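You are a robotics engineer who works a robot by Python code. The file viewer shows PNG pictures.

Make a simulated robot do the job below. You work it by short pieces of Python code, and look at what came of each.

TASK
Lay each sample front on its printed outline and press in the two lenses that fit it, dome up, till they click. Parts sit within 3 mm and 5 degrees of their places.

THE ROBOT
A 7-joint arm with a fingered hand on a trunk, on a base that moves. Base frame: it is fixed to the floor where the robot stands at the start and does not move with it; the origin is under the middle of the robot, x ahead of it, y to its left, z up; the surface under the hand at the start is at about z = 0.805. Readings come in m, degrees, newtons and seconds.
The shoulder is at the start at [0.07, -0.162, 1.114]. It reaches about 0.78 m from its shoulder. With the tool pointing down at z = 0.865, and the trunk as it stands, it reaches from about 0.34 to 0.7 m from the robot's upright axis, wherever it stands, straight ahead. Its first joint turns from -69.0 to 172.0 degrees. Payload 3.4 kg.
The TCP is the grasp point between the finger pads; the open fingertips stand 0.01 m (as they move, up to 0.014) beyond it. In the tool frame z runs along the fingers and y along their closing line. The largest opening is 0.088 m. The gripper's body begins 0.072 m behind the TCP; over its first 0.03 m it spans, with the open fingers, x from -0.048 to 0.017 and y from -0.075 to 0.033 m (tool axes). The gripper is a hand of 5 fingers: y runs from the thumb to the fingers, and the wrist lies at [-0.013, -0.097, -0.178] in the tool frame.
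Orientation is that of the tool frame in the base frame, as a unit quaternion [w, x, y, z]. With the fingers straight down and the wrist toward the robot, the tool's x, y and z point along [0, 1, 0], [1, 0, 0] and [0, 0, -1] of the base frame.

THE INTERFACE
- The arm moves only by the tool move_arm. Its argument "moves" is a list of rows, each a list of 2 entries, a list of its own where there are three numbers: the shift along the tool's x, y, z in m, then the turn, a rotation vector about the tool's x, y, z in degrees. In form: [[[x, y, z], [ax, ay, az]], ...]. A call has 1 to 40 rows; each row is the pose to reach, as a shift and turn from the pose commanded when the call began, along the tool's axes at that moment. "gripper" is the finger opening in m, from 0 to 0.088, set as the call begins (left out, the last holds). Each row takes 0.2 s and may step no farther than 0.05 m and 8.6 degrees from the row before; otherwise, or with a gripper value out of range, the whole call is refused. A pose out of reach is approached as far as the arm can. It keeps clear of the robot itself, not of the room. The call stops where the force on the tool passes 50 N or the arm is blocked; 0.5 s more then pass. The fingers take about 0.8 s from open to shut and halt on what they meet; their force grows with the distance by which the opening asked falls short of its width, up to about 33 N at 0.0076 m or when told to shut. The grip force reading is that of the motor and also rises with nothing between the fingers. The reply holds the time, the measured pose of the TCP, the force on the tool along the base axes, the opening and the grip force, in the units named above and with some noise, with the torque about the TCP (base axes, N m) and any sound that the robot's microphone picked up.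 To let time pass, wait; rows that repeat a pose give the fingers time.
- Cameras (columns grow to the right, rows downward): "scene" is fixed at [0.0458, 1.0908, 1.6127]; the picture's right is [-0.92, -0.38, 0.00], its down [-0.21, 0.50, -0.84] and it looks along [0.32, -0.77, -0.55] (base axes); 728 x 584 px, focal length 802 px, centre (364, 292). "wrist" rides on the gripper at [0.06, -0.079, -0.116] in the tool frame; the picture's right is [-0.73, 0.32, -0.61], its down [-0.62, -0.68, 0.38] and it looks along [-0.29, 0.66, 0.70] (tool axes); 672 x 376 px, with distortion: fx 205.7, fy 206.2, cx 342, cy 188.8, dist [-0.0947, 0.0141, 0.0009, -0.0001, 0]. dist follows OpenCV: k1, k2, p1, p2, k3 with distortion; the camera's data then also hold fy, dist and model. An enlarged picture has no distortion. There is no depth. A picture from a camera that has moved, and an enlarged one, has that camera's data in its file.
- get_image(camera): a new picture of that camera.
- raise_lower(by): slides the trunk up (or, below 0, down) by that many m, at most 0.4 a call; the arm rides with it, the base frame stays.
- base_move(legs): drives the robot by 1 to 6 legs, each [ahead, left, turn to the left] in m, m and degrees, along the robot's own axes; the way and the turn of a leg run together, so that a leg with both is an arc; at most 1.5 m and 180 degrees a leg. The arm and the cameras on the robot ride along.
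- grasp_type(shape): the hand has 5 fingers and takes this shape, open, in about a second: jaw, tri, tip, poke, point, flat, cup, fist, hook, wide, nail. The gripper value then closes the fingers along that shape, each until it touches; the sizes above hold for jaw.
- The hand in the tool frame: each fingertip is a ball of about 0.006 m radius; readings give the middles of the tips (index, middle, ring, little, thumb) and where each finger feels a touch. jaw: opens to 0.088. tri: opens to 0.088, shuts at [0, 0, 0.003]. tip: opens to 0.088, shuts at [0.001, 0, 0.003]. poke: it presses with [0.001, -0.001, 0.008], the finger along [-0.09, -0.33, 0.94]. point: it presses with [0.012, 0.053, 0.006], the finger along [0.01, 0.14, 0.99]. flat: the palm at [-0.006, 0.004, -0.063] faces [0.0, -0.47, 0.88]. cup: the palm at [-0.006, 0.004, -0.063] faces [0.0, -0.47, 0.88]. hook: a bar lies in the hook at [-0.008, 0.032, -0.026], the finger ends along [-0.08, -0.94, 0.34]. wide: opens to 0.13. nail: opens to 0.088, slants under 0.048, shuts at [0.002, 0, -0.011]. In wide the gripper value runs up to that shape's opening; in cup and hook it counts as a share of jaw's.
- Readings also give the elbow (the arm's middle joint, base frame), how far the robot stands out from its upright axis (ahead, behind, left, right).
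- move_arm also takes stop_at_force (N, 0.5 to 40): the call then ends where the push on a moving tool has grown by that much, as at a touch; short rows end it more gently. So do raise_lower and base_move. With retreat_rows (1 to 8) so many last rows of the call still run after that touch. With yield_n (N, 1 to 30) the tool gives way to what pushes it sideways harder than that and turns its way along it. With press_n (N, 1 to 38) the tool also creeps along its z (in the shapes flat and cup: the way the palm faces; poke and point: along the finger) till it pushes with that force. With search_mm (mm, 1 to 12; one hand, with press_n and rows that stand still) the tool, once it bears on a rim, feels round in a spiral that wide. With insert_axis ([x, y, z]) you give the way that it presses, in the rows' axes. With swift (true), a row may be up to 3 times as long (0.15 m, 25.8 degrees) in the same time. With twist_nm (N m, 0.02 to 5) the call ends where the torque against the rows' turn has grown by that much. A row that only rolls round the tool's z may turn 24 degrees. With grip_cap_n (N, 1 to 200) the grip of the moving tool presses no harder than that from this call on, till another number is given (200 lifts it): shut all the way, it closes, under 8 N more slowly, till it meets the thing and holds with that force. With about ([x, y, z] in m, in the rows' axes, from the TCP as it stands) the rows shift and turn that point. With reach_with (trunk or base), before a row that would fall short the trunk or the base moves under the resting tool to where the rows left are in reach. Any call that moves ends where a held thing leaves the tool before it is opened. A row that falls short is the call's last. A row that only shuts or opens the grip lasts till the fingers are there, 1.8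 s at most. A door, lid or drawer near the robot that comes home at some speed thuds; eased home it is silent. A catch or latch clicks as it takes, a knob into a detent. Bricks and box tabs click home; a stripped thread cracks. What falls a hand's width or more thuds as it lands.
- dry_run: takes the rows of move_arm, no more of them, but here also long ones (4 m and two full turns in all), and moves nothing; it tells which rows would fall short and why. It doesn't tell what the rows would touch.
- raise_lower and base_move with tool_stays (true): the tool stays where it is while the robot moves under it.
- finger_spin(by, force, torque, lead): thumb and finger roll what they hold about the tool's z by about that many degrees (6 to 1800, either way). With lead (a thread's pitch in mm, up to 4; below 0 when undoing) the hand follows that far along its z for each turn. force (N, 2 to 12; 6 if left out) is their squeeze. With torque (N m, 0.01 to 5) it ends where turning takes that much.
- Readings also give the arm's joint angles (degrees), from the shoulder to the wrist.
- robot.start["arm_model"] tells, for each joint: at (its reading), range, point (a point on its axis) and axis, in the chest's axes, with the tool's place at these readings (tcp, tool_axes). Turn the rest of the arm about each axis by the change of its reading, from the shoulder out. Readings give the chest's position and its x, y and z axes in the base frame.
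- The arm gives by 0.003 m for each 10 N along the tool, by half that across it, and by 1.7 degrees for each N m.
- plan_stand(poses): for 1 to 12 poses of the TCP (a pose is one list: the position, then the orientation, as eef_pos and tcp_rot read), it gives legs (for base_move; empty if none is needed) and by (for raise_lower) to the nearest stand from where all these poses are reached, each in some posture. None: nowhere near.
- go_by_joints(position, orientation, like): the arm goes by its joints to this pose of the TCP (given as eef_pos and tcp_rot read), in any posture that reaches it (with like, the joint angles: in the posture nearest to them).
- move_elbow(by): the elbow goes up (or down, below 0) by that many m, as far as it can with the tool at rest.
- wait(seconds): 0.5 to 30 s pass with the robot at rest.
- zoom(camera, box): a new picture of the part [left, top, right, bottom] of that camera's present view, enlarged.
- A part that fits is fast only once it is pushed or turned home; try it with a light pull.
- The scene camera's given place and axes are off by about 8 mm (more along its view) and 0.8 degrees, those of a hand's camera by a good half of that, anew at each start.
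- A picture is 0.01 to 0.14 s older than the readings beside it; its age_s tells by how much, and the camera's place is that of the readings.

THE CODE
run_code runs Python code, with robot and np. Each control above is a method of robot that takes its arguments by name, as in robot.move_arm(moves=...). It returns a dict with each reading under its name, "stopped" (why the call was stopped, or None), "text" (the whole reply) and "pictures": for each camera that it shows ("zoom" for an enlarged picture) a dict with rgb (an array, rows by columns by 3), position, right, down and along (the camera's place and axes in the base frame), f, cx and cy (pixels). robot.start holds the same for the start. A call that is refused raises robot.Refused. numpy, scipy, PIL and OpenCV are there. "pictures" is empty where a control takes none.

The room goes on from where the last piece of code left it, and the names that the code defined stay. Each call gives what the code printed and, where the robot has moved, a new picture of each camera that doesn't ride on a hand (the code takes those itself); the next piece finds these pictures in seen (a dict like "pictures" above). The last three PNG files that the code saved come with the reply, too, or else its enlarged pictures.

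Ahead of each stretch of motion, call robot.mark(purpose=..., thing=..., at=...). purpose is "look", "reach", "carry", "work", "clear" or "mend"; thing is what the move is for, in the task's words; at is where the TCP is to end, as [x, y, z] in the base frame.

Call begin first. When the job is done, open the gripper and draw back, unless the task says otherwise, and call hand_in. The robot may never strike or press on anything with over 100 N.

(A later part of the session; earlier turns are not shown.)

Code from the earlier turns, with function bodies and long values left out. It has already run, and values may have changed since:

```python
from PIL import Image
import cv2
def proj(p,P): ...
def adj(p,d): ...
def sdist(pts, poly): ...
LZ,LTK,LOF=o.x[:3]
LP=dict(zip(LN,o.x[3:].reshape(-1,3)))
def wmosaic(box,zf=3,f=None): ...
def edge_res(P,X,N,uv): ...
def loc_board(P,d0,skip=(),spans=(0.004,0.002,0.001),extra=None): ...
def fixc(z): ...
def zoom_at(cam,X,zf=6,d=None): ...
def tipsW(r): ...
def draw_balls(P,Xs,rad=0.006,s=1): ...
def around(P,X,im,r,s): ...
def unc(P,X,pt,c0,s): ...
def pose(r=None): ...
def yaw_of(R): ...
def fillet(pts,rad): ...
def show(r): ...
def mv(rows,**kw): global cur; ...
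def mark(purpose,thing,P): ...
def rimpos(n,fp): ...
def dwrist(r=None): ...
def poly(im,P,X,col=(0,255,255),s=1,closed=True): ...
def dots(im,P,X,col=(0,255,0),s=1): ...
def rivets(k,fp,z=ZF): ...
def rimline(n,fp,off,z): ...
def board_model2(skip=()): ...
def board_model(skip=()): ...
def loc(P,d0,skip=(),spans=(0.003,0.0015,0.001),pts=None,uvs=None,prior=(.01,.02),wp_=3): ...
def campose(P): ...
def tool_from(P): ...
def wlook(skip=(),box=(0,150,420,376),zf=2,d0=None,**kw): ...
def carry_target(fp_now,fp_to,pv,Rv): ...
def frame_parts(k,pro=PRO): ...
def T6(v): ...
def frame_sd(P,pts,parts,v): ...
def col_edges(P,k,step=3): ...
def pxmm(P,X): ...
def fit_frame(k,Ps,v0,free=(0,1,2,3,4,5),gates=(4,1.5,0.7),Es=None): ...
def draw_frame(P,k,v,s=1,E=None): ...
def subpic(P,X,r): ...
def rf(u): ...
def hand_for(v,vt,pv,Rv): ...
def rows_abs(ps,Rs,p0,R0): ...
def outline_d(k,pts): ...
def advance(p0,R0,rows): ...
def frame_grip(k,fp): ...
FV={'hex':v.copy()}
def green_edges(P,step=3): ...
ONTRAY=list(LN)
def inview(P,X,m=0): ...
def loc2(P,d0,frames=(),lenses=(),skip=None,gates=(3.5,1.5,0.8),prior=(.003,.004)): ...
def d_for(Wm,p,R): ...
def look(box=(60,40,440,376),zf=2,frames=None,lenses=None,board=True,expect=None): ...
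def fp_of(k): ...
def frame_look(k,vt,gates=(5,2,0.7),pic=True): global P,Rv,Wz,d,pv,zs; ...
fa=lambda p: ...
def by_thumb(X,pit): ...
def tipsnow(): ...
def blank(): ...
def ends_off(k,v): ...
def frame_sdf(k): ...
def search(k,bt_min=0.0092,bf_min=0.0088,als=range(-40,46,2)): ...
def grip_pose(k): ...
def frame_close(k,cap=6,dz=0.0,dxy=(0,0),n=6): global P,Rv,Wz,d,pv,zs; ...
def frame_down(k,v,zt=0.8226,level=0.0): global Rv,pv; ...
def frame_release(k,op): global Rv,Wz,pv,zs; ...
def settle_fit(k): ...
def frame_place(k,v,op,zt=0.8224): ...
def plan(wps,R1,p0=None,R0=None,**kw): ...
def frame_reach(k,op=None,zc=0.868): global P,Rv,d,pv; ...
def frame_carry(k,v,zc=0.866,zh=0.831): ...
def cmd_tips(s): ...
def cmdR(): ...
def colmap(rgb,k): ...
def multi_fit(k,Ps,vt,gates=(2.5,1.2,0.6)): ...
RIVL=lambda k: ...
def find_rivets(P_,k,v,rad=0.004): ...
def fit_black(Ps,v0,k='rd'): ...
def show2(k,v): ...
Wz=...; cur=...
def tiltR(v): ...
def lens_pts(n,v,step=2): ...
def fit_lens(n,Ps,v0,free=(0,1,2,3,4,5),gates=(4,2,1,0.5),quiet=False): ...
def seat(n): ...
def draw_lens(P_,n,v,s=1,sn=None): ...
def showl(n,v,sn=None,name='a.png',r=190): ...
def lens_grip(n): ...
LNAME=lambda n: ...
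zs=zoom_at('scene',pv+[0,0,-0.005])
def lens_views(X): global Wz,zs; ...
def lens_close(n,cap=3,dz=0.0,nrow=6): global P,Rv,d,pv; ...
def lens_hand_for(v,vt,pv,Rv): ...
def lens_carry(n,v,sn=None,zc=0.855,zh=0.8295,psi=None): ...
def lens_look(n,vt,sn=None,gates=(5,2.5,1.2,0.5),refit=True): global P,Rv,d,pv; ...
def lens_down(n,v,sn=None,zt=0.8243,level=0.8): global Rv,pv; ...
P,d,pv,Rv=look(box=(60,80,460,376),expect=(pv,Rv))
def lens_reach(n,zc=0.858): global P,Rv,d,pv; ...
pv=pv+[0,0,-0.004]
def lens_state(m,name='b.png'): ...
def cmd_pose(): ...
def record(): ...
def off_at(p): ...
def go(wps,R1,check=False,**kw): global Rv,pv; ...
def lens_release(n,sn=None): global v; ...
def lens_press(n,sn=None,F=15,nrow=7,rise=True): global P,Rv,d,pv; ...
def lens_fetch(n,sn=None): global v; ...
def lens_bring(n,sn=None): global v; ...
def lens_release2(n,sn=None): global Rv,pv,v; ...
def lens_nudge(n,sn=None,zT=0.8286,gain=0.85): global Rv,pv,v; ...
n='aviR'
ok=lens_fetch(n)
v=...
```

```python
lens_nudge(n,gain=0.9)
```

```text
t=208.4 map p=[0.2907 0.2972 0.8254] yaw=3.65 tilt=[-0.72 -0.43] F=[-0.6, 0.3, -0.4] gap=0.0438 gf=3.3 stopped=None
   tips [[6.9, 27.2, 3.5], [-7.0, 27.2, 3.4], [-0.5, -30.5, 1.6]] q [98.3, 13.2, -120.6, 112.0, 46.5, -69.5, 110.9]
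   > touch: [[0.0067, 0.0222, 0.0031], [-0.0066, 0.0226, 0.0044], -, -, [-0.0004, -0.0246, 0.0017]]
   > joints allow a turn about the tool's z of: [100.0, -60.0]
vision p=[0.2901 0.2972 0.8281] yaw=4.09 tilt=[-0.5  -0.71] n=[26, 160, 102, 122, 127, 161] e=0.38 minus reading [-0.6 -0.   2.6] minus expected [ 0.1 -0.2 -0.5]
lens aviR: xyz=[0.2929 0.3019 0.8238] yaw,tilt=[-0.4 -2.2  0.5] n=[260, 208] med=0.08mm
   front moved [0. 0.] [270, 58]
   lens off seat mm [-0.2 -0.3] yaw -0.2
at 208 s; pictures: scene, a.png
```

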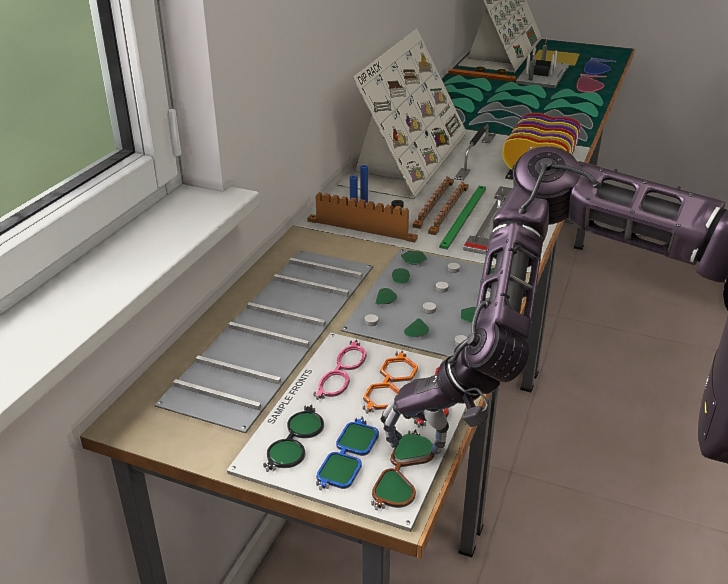

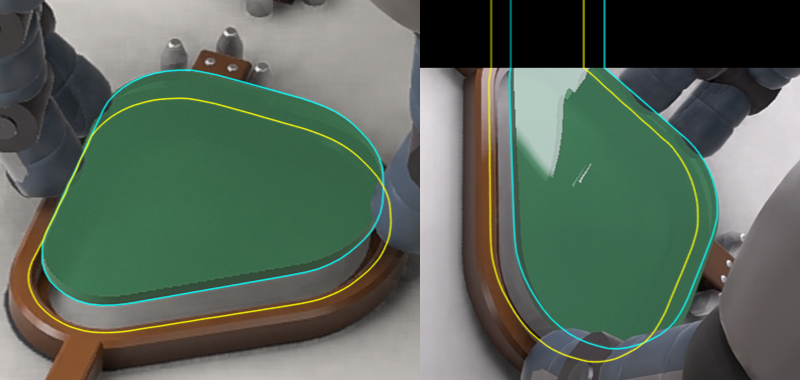

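```python
v=lens_release(n)
```

```text
t=209.8 map p=[0.2905 0.2973 0.8254] yaw=3.65 tilt=[-0.72 -0.43] F=[0.6, 0.4, -0.8] gap=0.0561 gf=0.1 stopped=None
   tips [[6.4, 35.0, 2.6], [-6.9, 35.0, 3.4], [0.4, -36.4, 2.7]] q [98.3, 13.2, -120.6, 112.1, 46.5, -69.5, 110.9]
   > mean force: [0.15, 0.01, 0.14]
   > joints allow a turn about the tool's z of: [100.0, -60.0]
lens aviR: xyz=[0.293  0.3002 0.8159] yaw,tilt=[-1.3  0.1 -1.4] n=[219, 293] med=0.13mm
   lens off seat mm [-0.1 -2. ] yaw -1.2
at 210 s; pictures: scene, a.png
```

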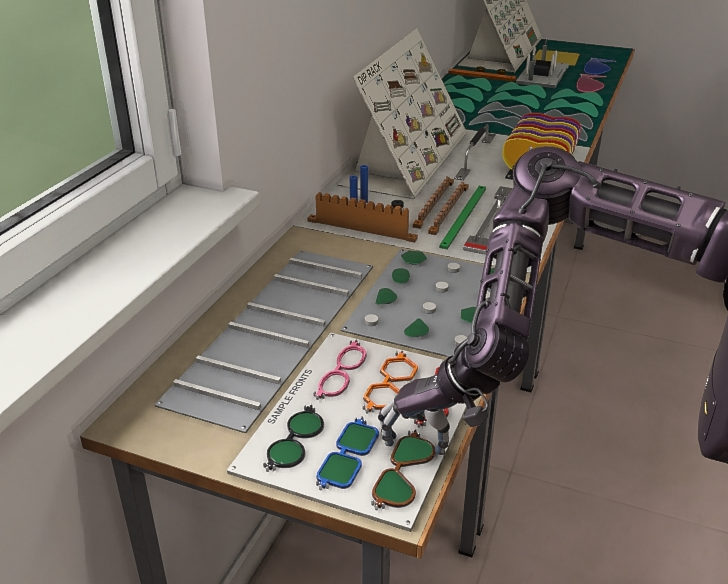

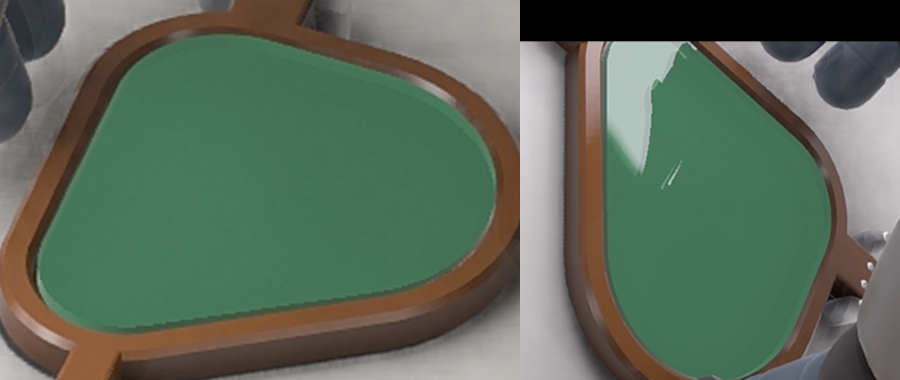

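```python
ok=lens_press(n);lens_state(n)
```

```text
t=210.9 map p=[0.2937 0.3025 0.8316] yaw=3.81 tilt=[-0.5   0.31] F=[-0.4, -0.1, -0.1] gap=0.0314 gf=0.1 stopped=None
   tips [[7.1, 19.0, 2.9], [-7.0, 19.6, 3.0], [-0.3, -22.1, 1.6]] q [98.9, 12.8, -119.4, 111.0, 48.7, -69.1, 109.4]
   > joints allow a turn about the tool's z of: [90.0, -60.0]
t=213.1 map p=[0.2978 0.3048 0.8258] yaw=3.49 tilt=[ 0.1  -0.56] F=[4.8, 1.5, 13.3] gap=0.0047 gf=0.1 stopped=None
   tips [[7.0, 6.5, 3.4], [-8.3, 2.8, 0.5], [1.2, -0.6, -1.0]] q [97.5, 12.7, -119.6, 110.1, 46.6, -69.0, 110.0]
   > mean force: [1.89, 0.49, 11.19]
   > touch: [[0.0093, 0.0061, 0.0091], -, -, -, -]
   > joints allow a turn about the tool's z of: [90.0, -60.0]
   > heard: snap
SNAPPED ['rdR', 'rdL', 'sqL', 'sqR', 'aviL', 'aviR']
at 213 s; pictures: scene, b.png
```

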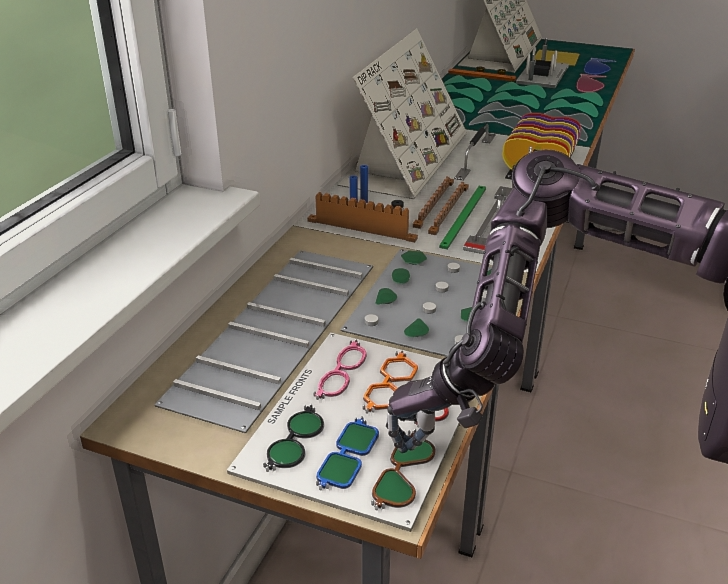

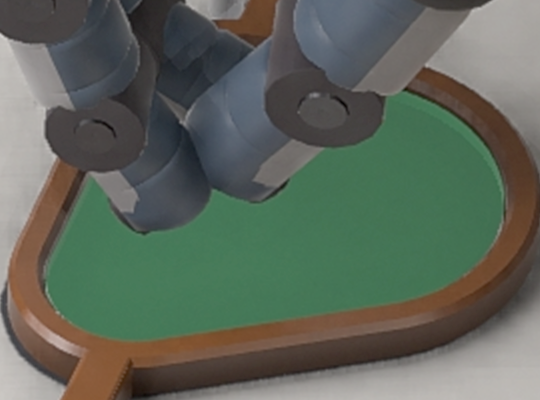

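```python
n='ovL';ok=lens_fetch(n);print(ok)
```

```text
t=217.4 map p=[ 0.4674 -0.1285  0.8224] yaw=18.39 tilt=[ 0.2  -0.71] F=[-0.4, 0.1, 0.0] gap=0.048 gf=0.0 stopped=None
   tips [[7.0, 28.8, 2.6], [-6.9, 30.1, 3.0], [0.3, -31.5, 1.4]] q [78.7, 39.5, -93.7, 24.5, 123.6, -48.3, -47.3]
   > joints allow a turn about the tool's z of: [10.0, 0.0]
vision p=[ 0.4655 -0.1267  0.8247] yaw=18.55 tilt=[ 0.36 -0.9 ] n=[78, 77, 74, 77, 0] e=0.32 minus reading [-1.9  1.8  2.3] minus expected [ 0.7 -0.5 -0.8]
   width 0.0333 to go [-0.7  0.5 -2.2]
   true minus commanded [-1.2  1.9  2.3] [ 0.15 -0.3  -0.03]
t=218.9 map p=[ 0.4669 -0.1277  0.8202] yaw=18.55 tilt=[ 0.05 -0.32] F=[-0.4, -0.4, -0.6] gap=0.0306 gf=2.9 stopped=None
   tips [[7.0, 20.1, 3.5], [-7.2, 19.8, 2.6], [0.9, -23.5, 3.1]] q [78.6, 38.6, -93.6, 22.9, 123.7, -49.0, -47.8]
   > mean force: [-0.09, 0.04, 0.02]
   > touch: [[0.0066, 0.0155, 0.003], [-0.0066, 0.0159, 0.0035], -, -, [0.0001, -0.0175, 0.0017]]
   > joints allow a turn about the tool's z of: [0.0, 0.0]
vision p=[ 0.4649 -0.1265  0.8226] yaw=18.55 tilt=[ 0.25 -0.33] n=[79, 79, 79, 0] e=0.27 minus reading [-2.   1.2  2.4] minus expected [ 0.2 -0.3  0.1]
lens ovL: xyz=[ 0.464  -0.127   0.8193] yaw,tilt=[19.2  1.5 -0.6] n=[141, 238] med=0.07mm
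   moved [-1.1 -0.9  0.3] tips over lens mid [-0.6  0.6  0.4]
t=222.3 map p=[0.4598 0.2057 0.8324] yaw=-0.81 tilt=[-0.08 -0.4 ] F=[-0.6, 0.5, -0.7] gap=0.0307 gf=3.1 stopped=None
   tips [[7.0, 20.1, 3.5], [-7.2, 19.8, 2.6], [0.9, -23.5, 3.1]] q [95.9, 17.8, -121.6, 74.1, 63.6, -46.1, 76.3]
   > touch: [[0.0072, 0.0161, 0.0037], [-0.0069, 0.0158, 0.0031], -, -, [0.0015, -0.0179, 0.0018]]
   > joints allow a turn about the tool's z of: [70.0, -30.0]
vision p=[0.4578 0.206  0.8343] yaw=-0.83 tilt=[-0.08 -0.34] n=[272, 98, 155, 614] e=0.23 minus reading [-2.   0.3  1.9] minus expected [ 0.6 -0.3 -0.2]
lens ovL: xyz=[0.4565 0.2064 0.8319] yaw,tilt=[-0.2  2.6  0.4] n=[172, 228] med=0.07mm
   front moved [-0.   0.2] [310, 406]
   lens off seat mm [0.3 0.2] yaw 0.1
   true minus commanded [-0.5  0.3  2.6] [-0.2   0.04  0.13]
t=223.3 map p=[0.4582 0.2057 0.8252] yaw=-1.30 tilt=[-0.9  -0.56] F=[-0.4, -0.7, 0.8] gap=0.0307 gf=2.9 stopped=None
   tips [[7.0, 20.1, 3.5], [-7.2, 19.8, 2.6], [0.9, -23.5, 3.1]] q [95.2, 17.1, -121.9, 73.9, 62.0, -46.8, 77.9]
   > touch: [[0.0066, 0.0167, 0.0031], [-0.0072, 0.0175, 0.0053], -, -, [0.0008, -0.0173, 0.0016]]
   > joints allow a turn about the tool's z of: [70.0, -30.0]
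vision p=[0.4572 0.2064 0.8278] yaw=-1.32 tilt=[-0.94 -0.63] n=[289, 140, 150, 598] e=0.24 minus reading [-1.   0.7  2.6] minus expected [-0.3  0.5 -0.6]
lens ovL: xyz=[0.4553 0.2073 0.8264] yaw,tilt=[-0.1  1.9  0.9] n=[143, 218] med=0.08mm
   front moved [0. 0.] [266, 369]
   lens off seat mm [-0.9  1. ] yaw 0.3
True
at 223 s; pictures: scene, a.png
```

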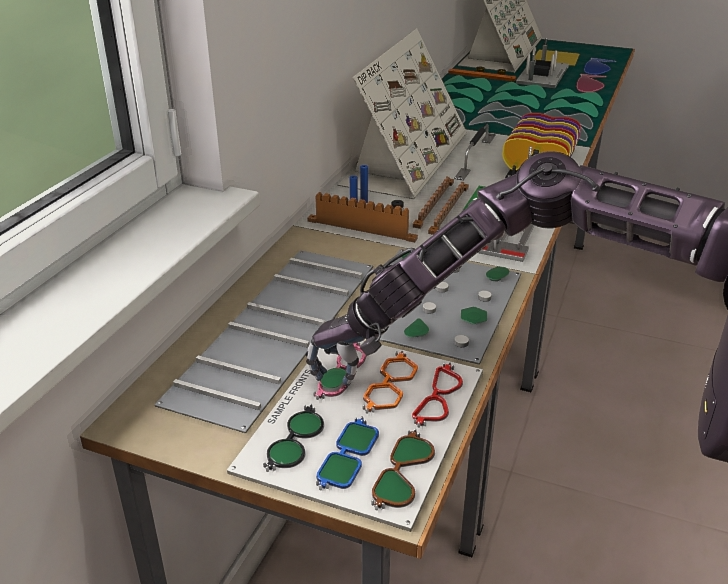

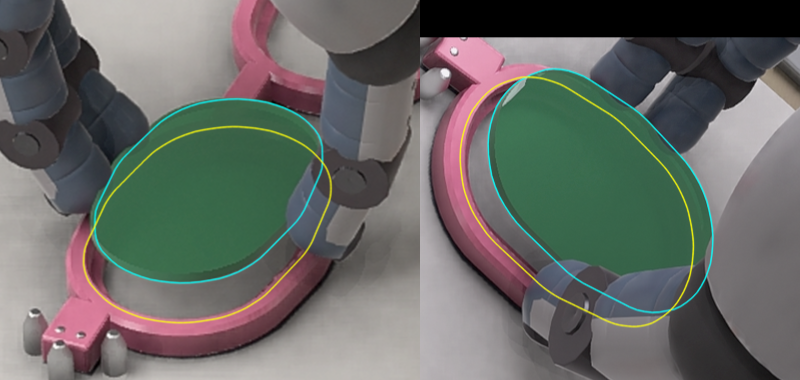

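```python
v=lens_look(n,v,gates=(2.5,1.2,0.5))
a_=around(zs,v[:3],cv2.resize(zs['rgb'],None,fx=2,fy=2,interpolation=cv2.INTER_CUBIC),260,2);b_=around(Wz,v[:3],cv2.resize(Wz['rgb'],None,fx=1.15,fy=1.15,interpolation=cv2.INTER_CUBIC),260,1.15)
Image.fromarray((255*(np.hstack([a_,b_])/255)**0.7).astype(np.uint8)).save('a.png')
```

```text
vision p=[0.4572 0.2064 0.8278] yaw=-1.32 tilt=[-0.94 -0.63] n=[286, 137, 155, 598] e=0.25 minus reading [-1.   0.7  2.6] minus expected [-0.  0. -0.]
lens ovL: xyz=[0.4553 0.2073 0.8265] yaw,tilt=[0.1 1.9 1.1] n=[143, 218] med=0.09mm
   front moved [-0. -0.] [266, 370]
   lens off seat mm [-0.9  1. ] yaw 0.6
at 223 s; pictures: a.png
```

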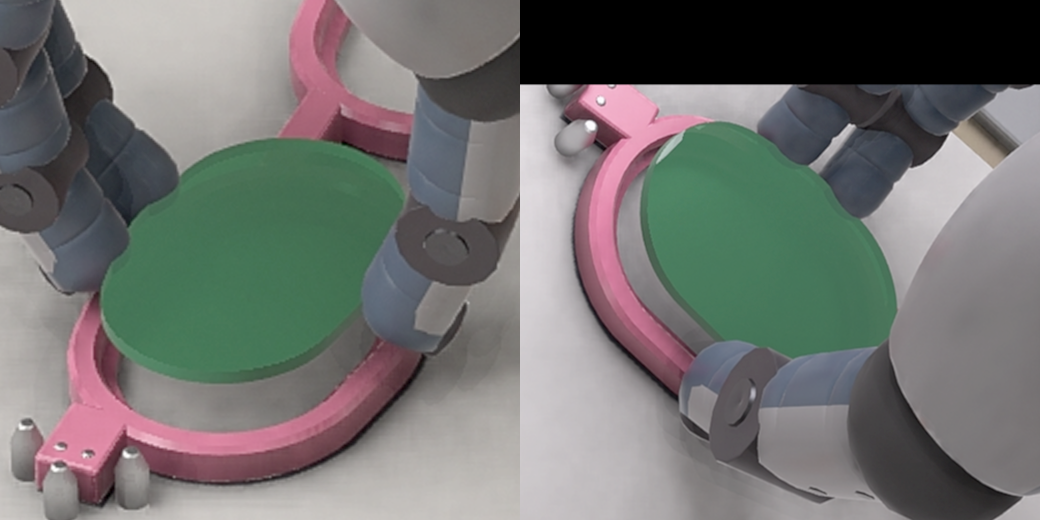

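```python
for m in ('ovL','ovR'):
    X=lens_pts(m,np.zeros(6));print(m,X.shape,(X.min(0)*1000).round(1),(X.max(0)*1000).round(1))
X=lens_pts('ovL',np.zeros(6));print((X[::max(1,len(X)//36)]*1000).round(1).tolist())
v1=np.r_[LP['ovR'][:2],LZ,LP['ovR'][2],0,0];z1=zoom_at('scene',v1[:3])
im=cv2.resize(z1['rgb'],None,fx=2,fy=2,interpolation=cv2.INTER_CUBIC).copy();im0=im.copy()
cv2.polylines(im,[np.round((proj(z1,lens_pts('ovR',v1))+0.5)*2-0.5).astype(np.int32)],True,(0,255,255),1)
Image.fromarray(np.hstack([around(z1,v1[:3],im0,220,2),around(z1,v1[:3],im,220,2)])).save('a.png')
```

```text
ovL (160, 3) [-17.  -25.6  -1. ] [17.  25.6  1. ]
ovR (160, 3) [-17.  -25.6  -1. ] [17.  25.6  1. ]
[[17.0, 0.4, -1.0], [16.2, 7.3, -1.0], [15.1, 14.1, -1.0], [11.8, 20.2, -1.0], [6.3, 24.2, -1.0], [-0.4, 25.6, -1.0], [-7.0, 23.9, -1.0], [-12.3, 19.6, -1.0], [-15.2, 13.5, -1.0], [-16.3, 6.6, -1.0], [-17.0, -0.3, -1.0], [-16.2, -7.3, -1.0], [-15.0, -14.1, -1.0], [-11.8, -20.2, -1.0], [-6.3, -24.2, -1.0], [0.4, -25.6, -1.0], [7.0, -23.9, -1.0], [12.3, -19.6, -1.0], [15.2, -13.5, -1.0], [16.3, -6.6, -1.0], [17.0, 0.4, 1.0], [16.2, 7.3, 1.0], [15.1, 14.1, 1.0], [11.8, 20.2, 1.0], [6.3, 24.2, 1.0], [-0.4, 25.6, 1.0], [-7.0, 23.9, 1.0], [-12.3, 19.6, 1.0], [-15.2, 13.5, 1.0], [-16.3, 6.6, 1.0], [-17.0, -0.3, 1.0], [-16.2, -7.3, 1.0], [-15.0, -14.1, 1.0], [-11.8, -20.2, 1.0], [-6.3, -24.2, 1.0], [0.4, -25.6, 1.0], [7.0, -23.9, 1.0], [12.3, -19.6, 1.0], [15.2, -13.5, 1.0], [16.3, -6.6, 1.0]]
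at 223 s; pictures: a.png
```

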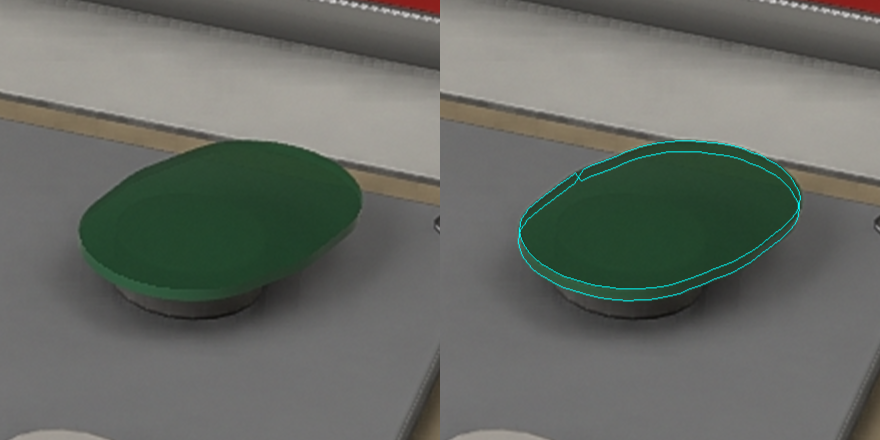

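```python
def lens_nudge(n,sn=None,zT=0.8286,gain=0.85):
    global pv,Rv,v
    sn=sn or n;s_=seat(sn);va=v.copy();va[:2]+=gain*(s_[:2]-v[:2]);va[2]+=np.clip(zT-pv[2],-0.002,0.0006)
    if n[:2]!='rd': va[3]+=gain*(s_[2]-v[3])
    h=lens_hand_for(v,va,pv,Rv);rows=rows_abs([h[0]],[h[1]],pv,Rv);mv(rows);pv,Rv=advance(pv,Rv,rows)
    v=lens_look(n,va,sn,gates=(2.5,1.2,0.5));showl(n,v,sn)
lens_nudge(n)
```

```text
t=223.8 map p=[0.4589 0.2044 0.824 ] yaw=-1.62 tilt=[-1.15 -0.79] F=[-0.9, -0.6, -0.2] gap=0.0307 gf=3.8 stopped=None
   tips [[7.0, 20.1, 3.5], [-7.2, 19.8, 2.6], [0.9, -23.5, 3.1]] q [95.2, 17.0, -122.0, 73.7, 61.8, -47.2, 78.2]
   > touch: [[0.0068, 0.0163, 0.0036], [-0.0075, 0.0162, 0.0033], -, -, [0.0018, -0.0178, 0.0022]]
   > joints allow a turn about the tool's z of: [70.0, -30.0]
vision p=[0.458  0.2054 0.8279] yaw=-1.67 tilt=[-1.22 -0.71] n=[283, 137, 153, 601] e=0.24 minus reading [-0.9  1.   3.8] minus expected [-0.  -0.1 -0.6]
lens ovL: xyz=[0.4569 0.2057 0.8252] yaw,tilt=[-1.   1.4 -0.3] n=[174, 224] med=0.07mm
   front moved [0. 0.] [264, 381]
   lens off seat mm [ 0.7 -0.6] yaw -0.6
at 224 s; pictures: scene, a.png
```

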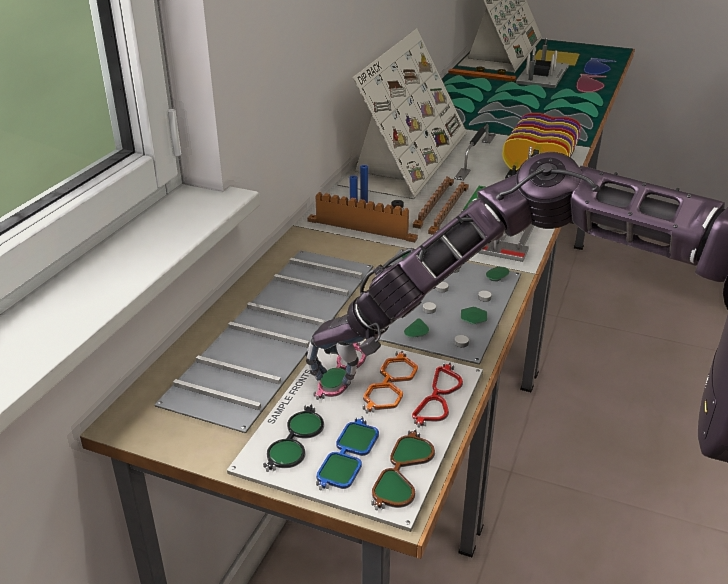

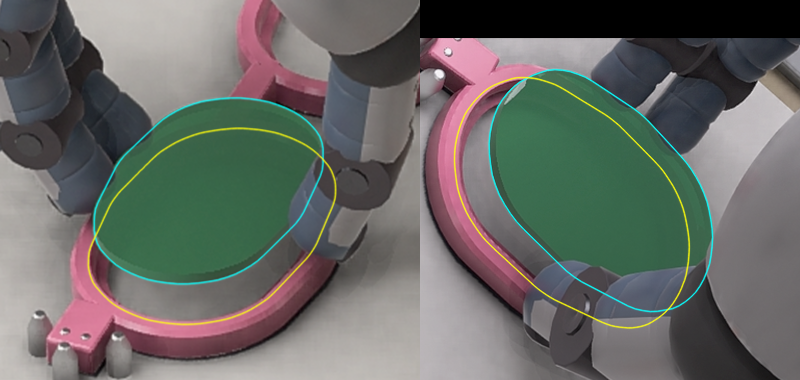

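```python
v=lens_release(n)
```

```text
t=224.8 map p=[0.459  0.2045 0.8244] yaw=-1.78 tilt=[-1.15 -0.79] F=[0.2, 0.1, 0.4] gap=0.0442 gf=0.0 stopped=None
   tips [[7.9, 28.0, 3.2], [-7.2, 29.1, 4.4], [-0.1, -29.1, 2.2]] q [95.2, 16.9, -122.0, 73.7, 61.7, -47.3, 78.4]
   > mean force: [-0.16, -0.07, 0.03]
   > joints allow a turn about the tool's z of: [70.0, -30.0]
lens ovL: xyz=[0.4561 0.2065 0.8179] yaw,tilt=[ 0.8  1.3 -0.4] n=[198, 263] med=0.08mm
   lens off seat mm [-0.1  0.2] yaw 1.2
at 225 s; pictures: scene, a.png
```

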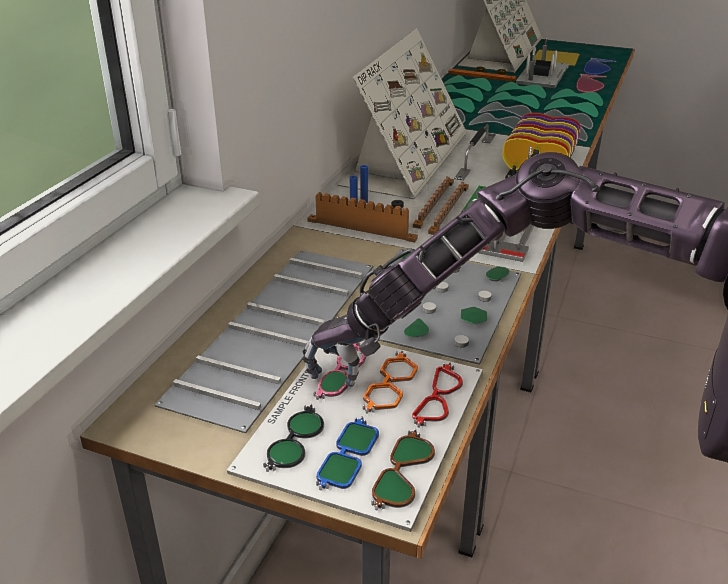

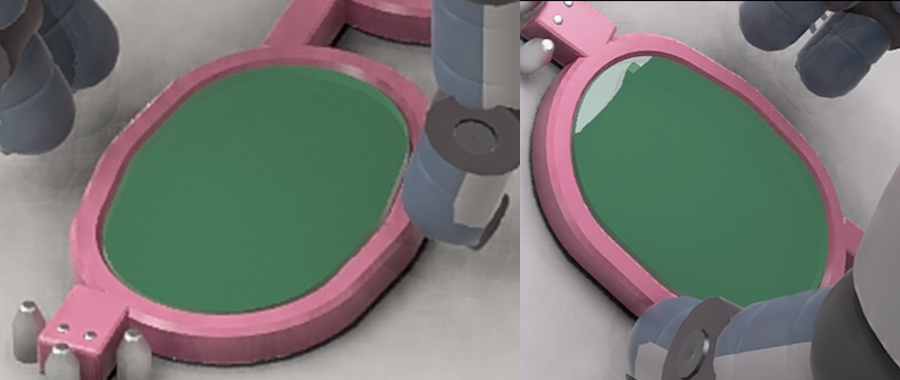

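```python
ok=lens_press(n);lens_state(n)
```

```text
t=225.9 map p=[0.4566 0.2058 0.8324] yaw=-1.62 tilt=[0.08 0.24] F=[0.0, -0.8, 0.5] gap=0.0196 gf=0.0 stopped=None
   tips [[7.4, 13.7, 2.3], [-7.0, 13.6, 3.8], [-0.2, -19.2, 3.4]] q [95.9, 17.9, -121.0, 74.2, 64.1, -47.4, 76.6]
   > joints allow a turn about the tool's z of: [70.0, -30.0]
t=228.1 map p=[0.4576 0.2048 0.8244] yaw=-1.78 tilt=[ 0.4  -0.41] F=[3.1, -2.3, 16.6] gap=0.0034 gf=2.8 stopped=None
   tips [[7.0, 5.2, 1.2], [-6.8, 4.2, 1.7], [0.8, -1.5, -0.4]] q [94.3, 17.5, -120.8, 73.1, 62.2, -46.5, 77.5]
   > mean force: [1.53, -1.19, 10.91]
   > touch: [[0.0037, 0.0045, 0.0081], -, -, -, [0.0019, -0.0014, 0.0043]]
   > joints allow a turn about the tool's z of: [70.0, -30.0]
   > heard: snap
SNAPPED ['rdR', 'rdL', 'sqL', 'sqR', 'aviL', 'aviR', 'ovL']
at 228 s; pictures: scene, b.png
```

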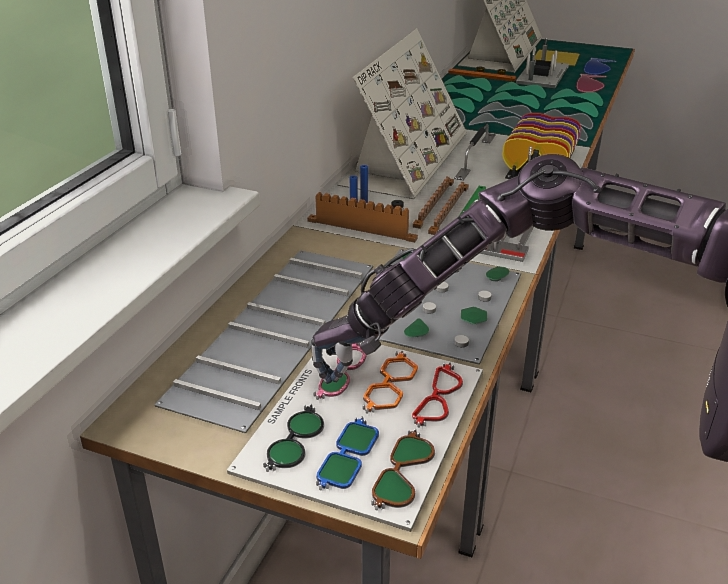

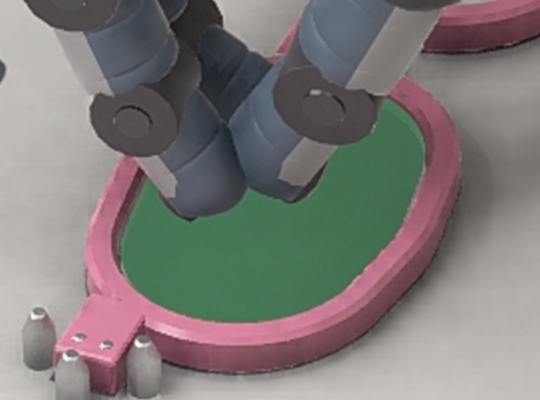

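```python
_fit_lens1=fit_lens
def fit_lens(n,Ps,v0,free=(0,1,2,3,4,5),gates=(4,2,1,0.5),quiet=False):
    Es=[green_edges(P_,2) for P_ in Ps];sc_=[pxmm(P_,np.array(v0[:3])) for P_ in Ps]
    def score(v):
        X=lens_pts(n,v);return sum(np.exp(-(sdist(e,proj(P_,X))/s/0.25)**2).sum() for P_,e,s in zip(Ps,Es,sc_) if len(e))
    best=_fit_lens1(n,Ps,v0,free,gates,quiet=True);sb=score(best);b0=best.copy();s0=sb
    for dd in ([1,-1,-1],[-1,1,1],[1,0,0],[-1,0,0],[0,1,0.7],[0,-1,-0.7]):
        w=b0.copy();w[:3]+=np.array(dd)*1e-3;w[4:]=v0[4:];u=_fit_lens1(n,Ps,w,free,(1.5,0.8,0.5),quiet=True);su=score(u)
        if su>sb*1.01: best,sb=u,su
    if not quiet: print(f'lens {n}: xyz={best[:3].round(4)} yaw,tilt={np.degrees(best[3:]).round(1)} score={sb:.0f} (first {s0:.0f}, shift {((best-b0)[:3]*1000).round(1)})')
    return best
n='ovR';ok=lens_fetch(n);print(ok)
```

```text
t=231.7 map p=[ 0.298  -0.2065  0.8238] yaw=-25.42 tilt=[-0.08 -0.73] F=[-0.1, -1.0, -0.3] gap=0.0481 gf=0.0 stopped=None
   tips [[6.7, 28.9, 4.0], [-7.3, 30.3, 4.3], [-0.4, -30.9, 3.3]] q [100.4, 80.7, -122.8, 94.0, 55.8, -41.3, 58.8]
   > joints allow a turn about the tool's z of: [100.0, -20.0]
vision p=[ 0.2977 -0.2044  0.8256] yaw=-25.40 tilt=[-0.04 -0.81] n=[57, 77, 0] e=0.24 minus reading [-0.3  2.1  1.7] minus expected [-0.3 -0.6  0.1]
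   width 0.0333 to go [ 0.3  0.6 -3.1]
   true minus commanded [-1.6  3.1  2.9] [ 0.18 -0.23 -0.02]
t=233.0 map p=[ 0.2986 -0.2059  0.8208] yaw=-25.32 tilt=[-0.52 -0.46] F=[0.5, -0.8, 0.8] gap=0.0286 gf=2.6 stopped=None
   tips [[8.8, 18.6, 4.0], [-6.9, 20.0, 3.8], [-0.2, -24.3, 1.6]] q [100.0, 80.1, -122.9, 93.8, 55.1, -41.5, 59.5]
   > mean force: [0.01, 0.03, -0.05]
   > touch: [[0.0074, 0.0153, 0.005], [-0.0059, 0.0148, 0.0033], -, -, [0.0003, -0.0193, 0.0029]]
   > joints allow a turn about the tool's z of: [100.0, -20.0]
vision p=[ 0.2961 -0.2033  0.8244] yaw=-25.32 tilt=[-0.51 -0.44] n=[56, 0] e=0.21 minus reading [-2.5  2.6  3.7] minus expected [-1.9  0.6  1.9]
lens ovR: xyz=[ 0.2968 -0.204   0.8188] yaw,tilt=[-6.6  1.9  6.8] score=163 (first 161, shift [-0.4  0.2  0.2])
   moved [-1.5 -0.  -0.2] tips over lens mid [4.1 4.2 0.7]
CHECK grip
False
at 233 s; pictures: scene, a.png
```

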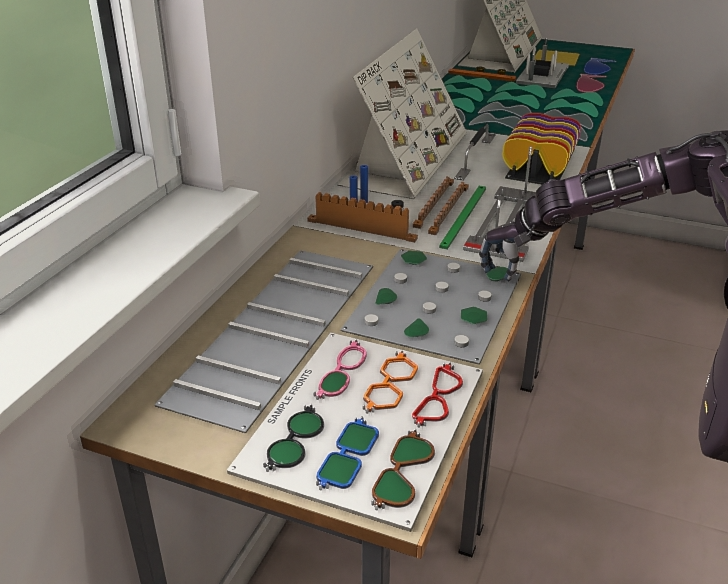

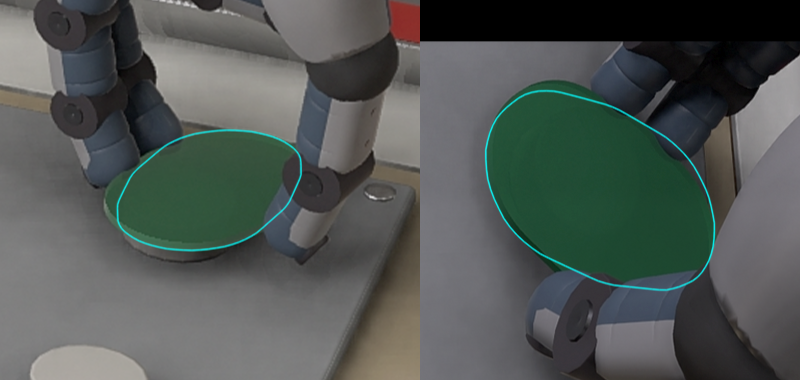

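```python
tg,R1,w=lens_grip(n)
def pin_pose(p,R,box=(20,60,460,376)):
    global P,d,pv,Rv
    Wm=wmosaic(list(box),2);d=d_for(Wm,p,R);P=adj(Wm,d);pv,Rv=tool_from(P)
pin_pose(tg,Rv);print(pv,np.degrees(yaw_of(Rv)))
v0=np.r_[LP[n][:2],LZ,LP[n][2],0,0];lens_views(v0[:3])
for Ps in ([zs],[Wz],[zs,Wz]):
    v=fit_lens(n,Ps,v0,free=(0,1,3),gates=(3,1.5,0.6))
v=fit_lens(n,[zs,Wz],v,gates=(1.5,0.8,0.5));showl(n,v)
T=pv+np.array(cur['fingertips'])@Rv.T;print('   moved',((v[:3]-v0[:3])*1000).round(1),'tips over lens mid',(((T[[0,1,4]]-v[:3])@tiltR(v))[:,2]*1000).round(1))
```

```text
[ 0.29799441 -0.20382368  0.8225    ] -25.324204269956805
lens ovR: xyz=[ 0.2963 -0.2022  0.82  ] yaw,tilt=[-24.2   0.    0. ] score=94 (first 93, shift [-0.3  1.6  1. ])
lens ovR: xyz=[ 0.2957 -0.2024  0.82  ] yaw,tilt=[-26.   0.   0.] score=198 (first 187, shift [-0.6  0.6  1. ])
lens ovR: xyz=[ 0.2959 -0.2026  0.8197] yaw,tilt=[-25.5   0.    0. ] score=275 (first 219, shift [-0.4  0.5  0.7])
lens ovR: xyz=[ 0.2958 -0.2026  0.8197] yaw,tilt=[-26.   -0.2  -0.1] score=279 (first 279, shift [0. 0. 0.])
   moved [-2.5  1.4  0.7] tips over lens mid [-1.1 -0.8  1. ]
at 233 s; pictures: a.png
```

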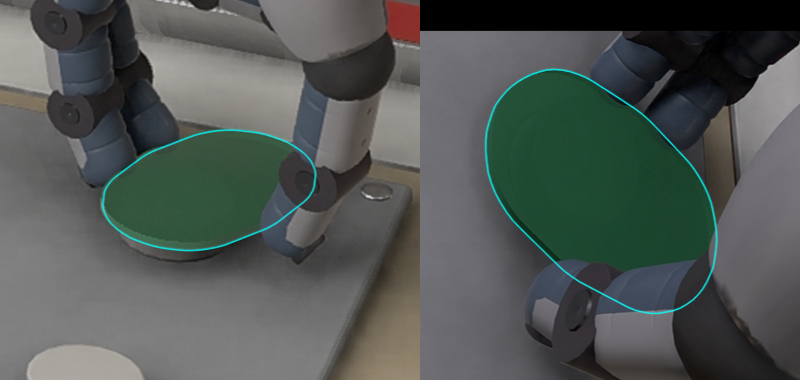

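```python
def lens_close(n,cap=3,dz=0.0,nrow=6):
    global pv,Rv,P,d
    tg,R1,w=lens_grip(n);tg=tg+[0,0,dz]
    rows=rows_abs([tg]*nrow,[R1]*nrow,pv,Rv);mv(rows,gripper=0.0,grip_cap_n=cap);pv,Rv=advance(pv,Rv,rows)
    if n in ONTRAY: ONTRAY.remove(n)
    pin_pose(pv,pose()[1])
    v0=np.r_[LP[n][:2],LZ,LP[n][2],0,0];v0[:2]+=Rv[:2,1]*-0.0015;lens_views(v0[:3]);v=fit_lens(n,[zs,Wz],v0,free=(0,1,3),gates=(4,2,1,0.6));v=fit_lens(n,[zs,Wz],v,gates=(1.5,0.8,0.5))
    T=pv+np.array(cur['fingertips'])@Rv.T;print('   moved',((v[:3]-v0[:3])*1000).round(1),'tips over lens mid',(((T[[0,1,4]]-v[:3])@tiltR(v))[:,2]*1000).round(1));return v
ok=lens_bring(n);print(ok)
```

```text
t=236.1 map p=[0.4584 0.1356 0.8312] yaw=0.16 tilt=[-0.24 -0.41] F=[0.2, -0.3, 0.0] gap=0.0287 gf=3.3 stopped=None
   tips [[7.5, 19.1, 3.2], [-7.3, 18.7, 2.8], [0.5, -23.8, 3.3]] q [92.0, 29.9, -113.3, 77.5, 60.2, -46.8, 65.8]
   > touch: [[0.0058, 0.0147, 0.0029], [-0.0054, 0.0144, 0.0027], -, -, [0.0, -0.0187, 0.0033]]
   > joints allow a turn about the tool's z of: [80.0, -20.0]
vision p=[0.4569 0.136  0.8345] yaw=-0.06 tilt=[-0.43 -0.59] n=[675, 173, 30, 529] e=0.36 minus reading [-1.5  0.4  3.4] minus expected [-1.3  0.5  0. ]
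lens ovR: xyz=[0.4547 0.1362 0.8311] yaw,tilt=[-0.4  0.9 -2.3] score=263 (first 263, shift [0. 0. 0.])
   front moved [-0.3 -0. ] [368, 254]
   lens off seat mm [-0.7  0.5] yaw -0.3
   true minus commanded [-2.4  1.4  2.9] [-0.11  0.02 -0.36]
t=237.1 map p=[0.4603 0.1348 0.8248] yaw=0.81 tilt=[-0.57  0.4 ] F=[0.2, 0.1, 1.0] gap=0.0288 gf=2.7 stopped=None
   tips [[7.5, 19.1, 3.2], [-7.3, 18.7, 2.8], [0.5, -23.8, 3.3]] q [91.3, 29.2, -113.3, 75.5, 62.0, -46.3, 63.3]
   > touch: [[0.0062, 0.0154, 0.0034], [-0.0078, 0.0151, 0.0046], -, -, [-0.0001, -0.0202, 0.0032]]
   > joints allow a turn about the tool's z of: [80.0, -70.0]
vision p=[0.4584 0.1352 0.8283] yaw=0.42 tilt=[-0.72  0.4 ] n=[668, 205, 31, 479] e=0.37 minus reading [-1.9  0.4  3.4] minus expected [ 0.7 -0.3 -0.1]
lens ovR: xyz=[0.4563 0.1353 0.8246] yaw,tilt=[-0.4  0.  -1.8] score=265 (first 265, shift [0. 0. 0.])
   front moved [-0. -0.] [357, 248]
   lens off seat mm [ 0.9 -0.4] yaw -0.2
True
at 237 s; pictures: scene, a.png
```

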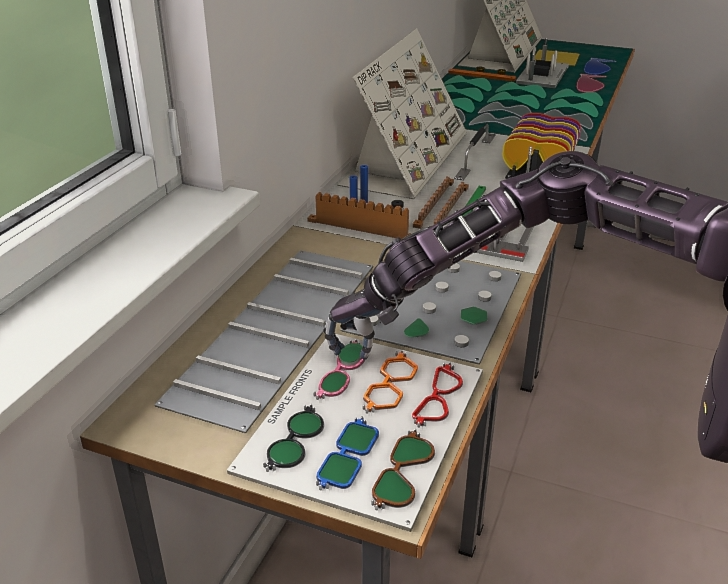

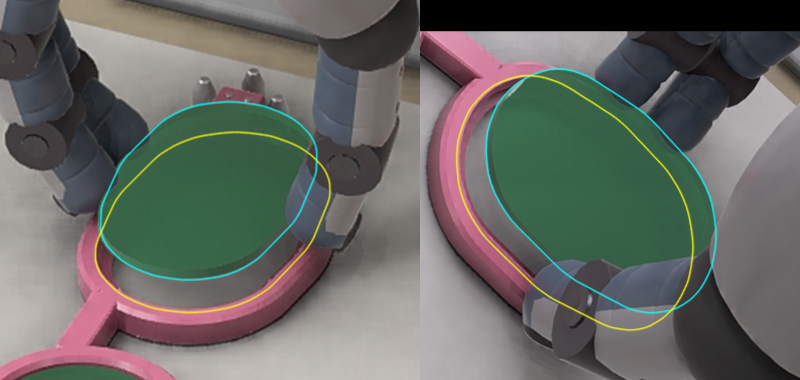

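```python
v=lens_release(n)
```

```text
t=238.5 map p=[0.46   0.1344 0.8244] yaw=0.81 tilt=[-0.57  0.56] F=[0.9, -0.2, 0.6] gap=0.046 gf=0.1 stopped=None
   tips [[6.8, 27.6, 2.5], [-7.8, 28.7, 2.5], [0.2, -30.4, 2.9]] q [91.3, 29.2, -113.3, 75.6, 61.9, -46.3, 63.4]
   > mean force: [0.05, -0.07, 0.44]
   > joints allow a turn about the tool's z of: [80.0, -70.0]
lens ovR: xyz=[0.4553 0.1362 0.8183] yaw,tilt=[2.4 1.2 1.2] score=299 (first 299, shift [0. 0. 0.])
   lens off seat mm [-0.1  0.5] yaw 2.6
at 238 s; pictures: scene, a.png
```

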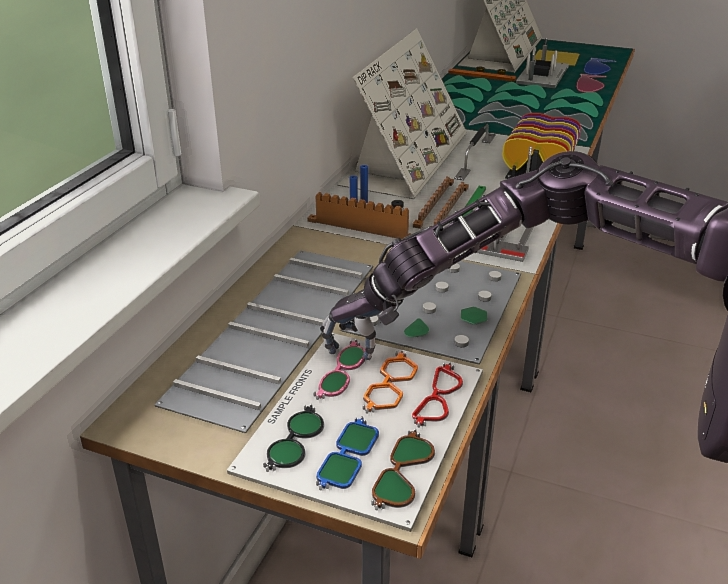

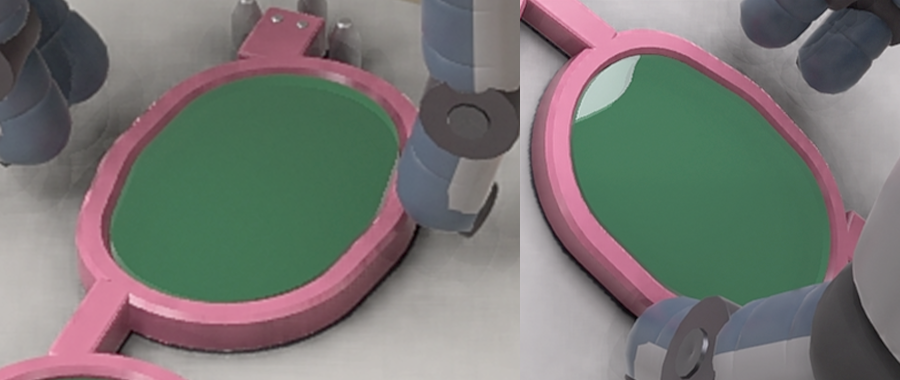

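```python
ok=lens_press(n);lens_state(n)
```

```text
t=239.6 map p=[0.4571 0.1343 0.8328] yaw=0.65 tilt=[-0.24  0.08] F=[0.3, -0.1, -0.5] gap=0.0166 gf=0.0 stopped=None
   tips [[7.2, 11.9, 4.0], [-6.9, 13.6, 3.3], [0.1, -16.9, 3.7]] q [92.0, 30.2, -113.0, 77.7, 61.0, -47.0, 64.5]
   > joints allow a turn about the tool's z of: [80.0, -70.0]
t=241.8 map p=[0.4574 0.1351 0.8254] yaw=0.73 tilt=[-0.08 -0.24] F=[0.8, -1.0, 14.4] gap=0.0028 gf=0.1 stopped=None
   tips [[6.8, 7.8, 3.1], [-6.5, 6.9, 3.2], [-0.4, -7.8, 2.8]] q [90.7, 29.8, -112.7, 76.7, 59.9, -46.1, 64.9]
   > mean force: [0.39, -1.2, 11.61]
   > touch: [[0.0049, 0.008, 0.0097], [-0.004, 0.005, 0.0092], -, -, [0.0024, -0.0103, 0.01]]
   > joints allow a turn about the tool's z of: [80.0, -20.0]
   > heard: snap
SNAPPED ['rdR', 'rdL', 'sqL', 'sqR', 'aviL', 'aviR', 'ovL', 'ovR']
at 242 s; pictures: scene, b.png
```

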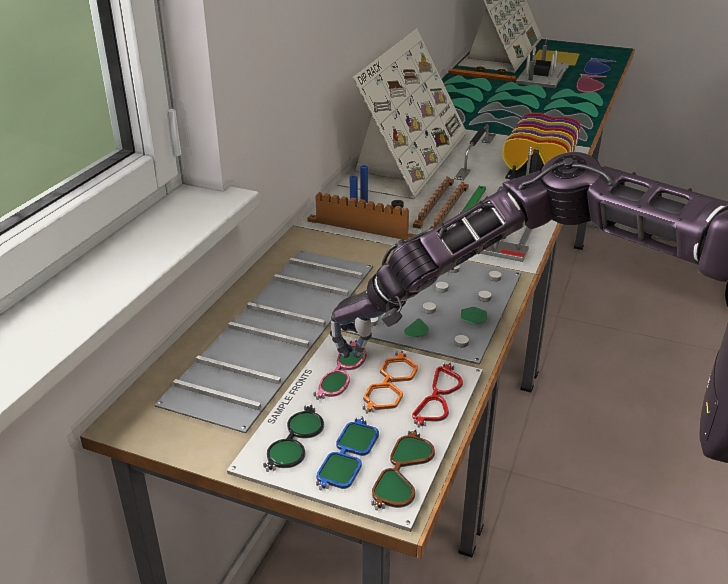

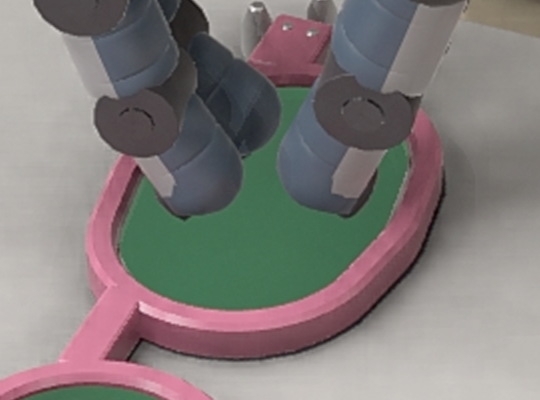

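```python
n='hexL';ok=lens_reach(n);print(ok)
v0=np.r_[LP[n][:2],LZ,LP[n][2],0,0];lens_views(v0[:3]);showl(n,v0)
T=pv+np.array(cur['fingertips'])@Rv.T;print(((T[[0,1,4]]-v0[:3])@tiltR(v0)*1000).round(1))
```

```text
t=245.6 map p=[ 0.4666 -0.2043  0.824 ] yaw=-20.20 tilt=[-0.47 -0.33] F=[0.0, 0.4, -0.3] gap=0.0585 gf=0.1 stopped=None
   tips [[6.6, 35.5, 3.1], [-6.4, 36.0, 2.3], [0.3, -37.5, 2.1]] q [80.3, 42.6, -98.3, 28.8, 93.9, -39.4, 8.6]
   > joints allow a turn about the tool's z of: [40.0, 0.0]
vision p=[ 0.4637 -0.2019  0.8258] yaw=-20.22 tilt=[-0.41 -0.52] n=[94, 0] e=0.28 minus reading [-2.9  2.4  1.9] minus expected [-1.  -1.3  0.3]
   width 0.0456 to go [ 1.   1.3 -3.3]
True
[[ 35.    5.1   4.1]
 [ 35.5  -7.9   5. ]
 [-38.   -1.3   4.3]]
at 246 s; pictures: scene, a.png
```

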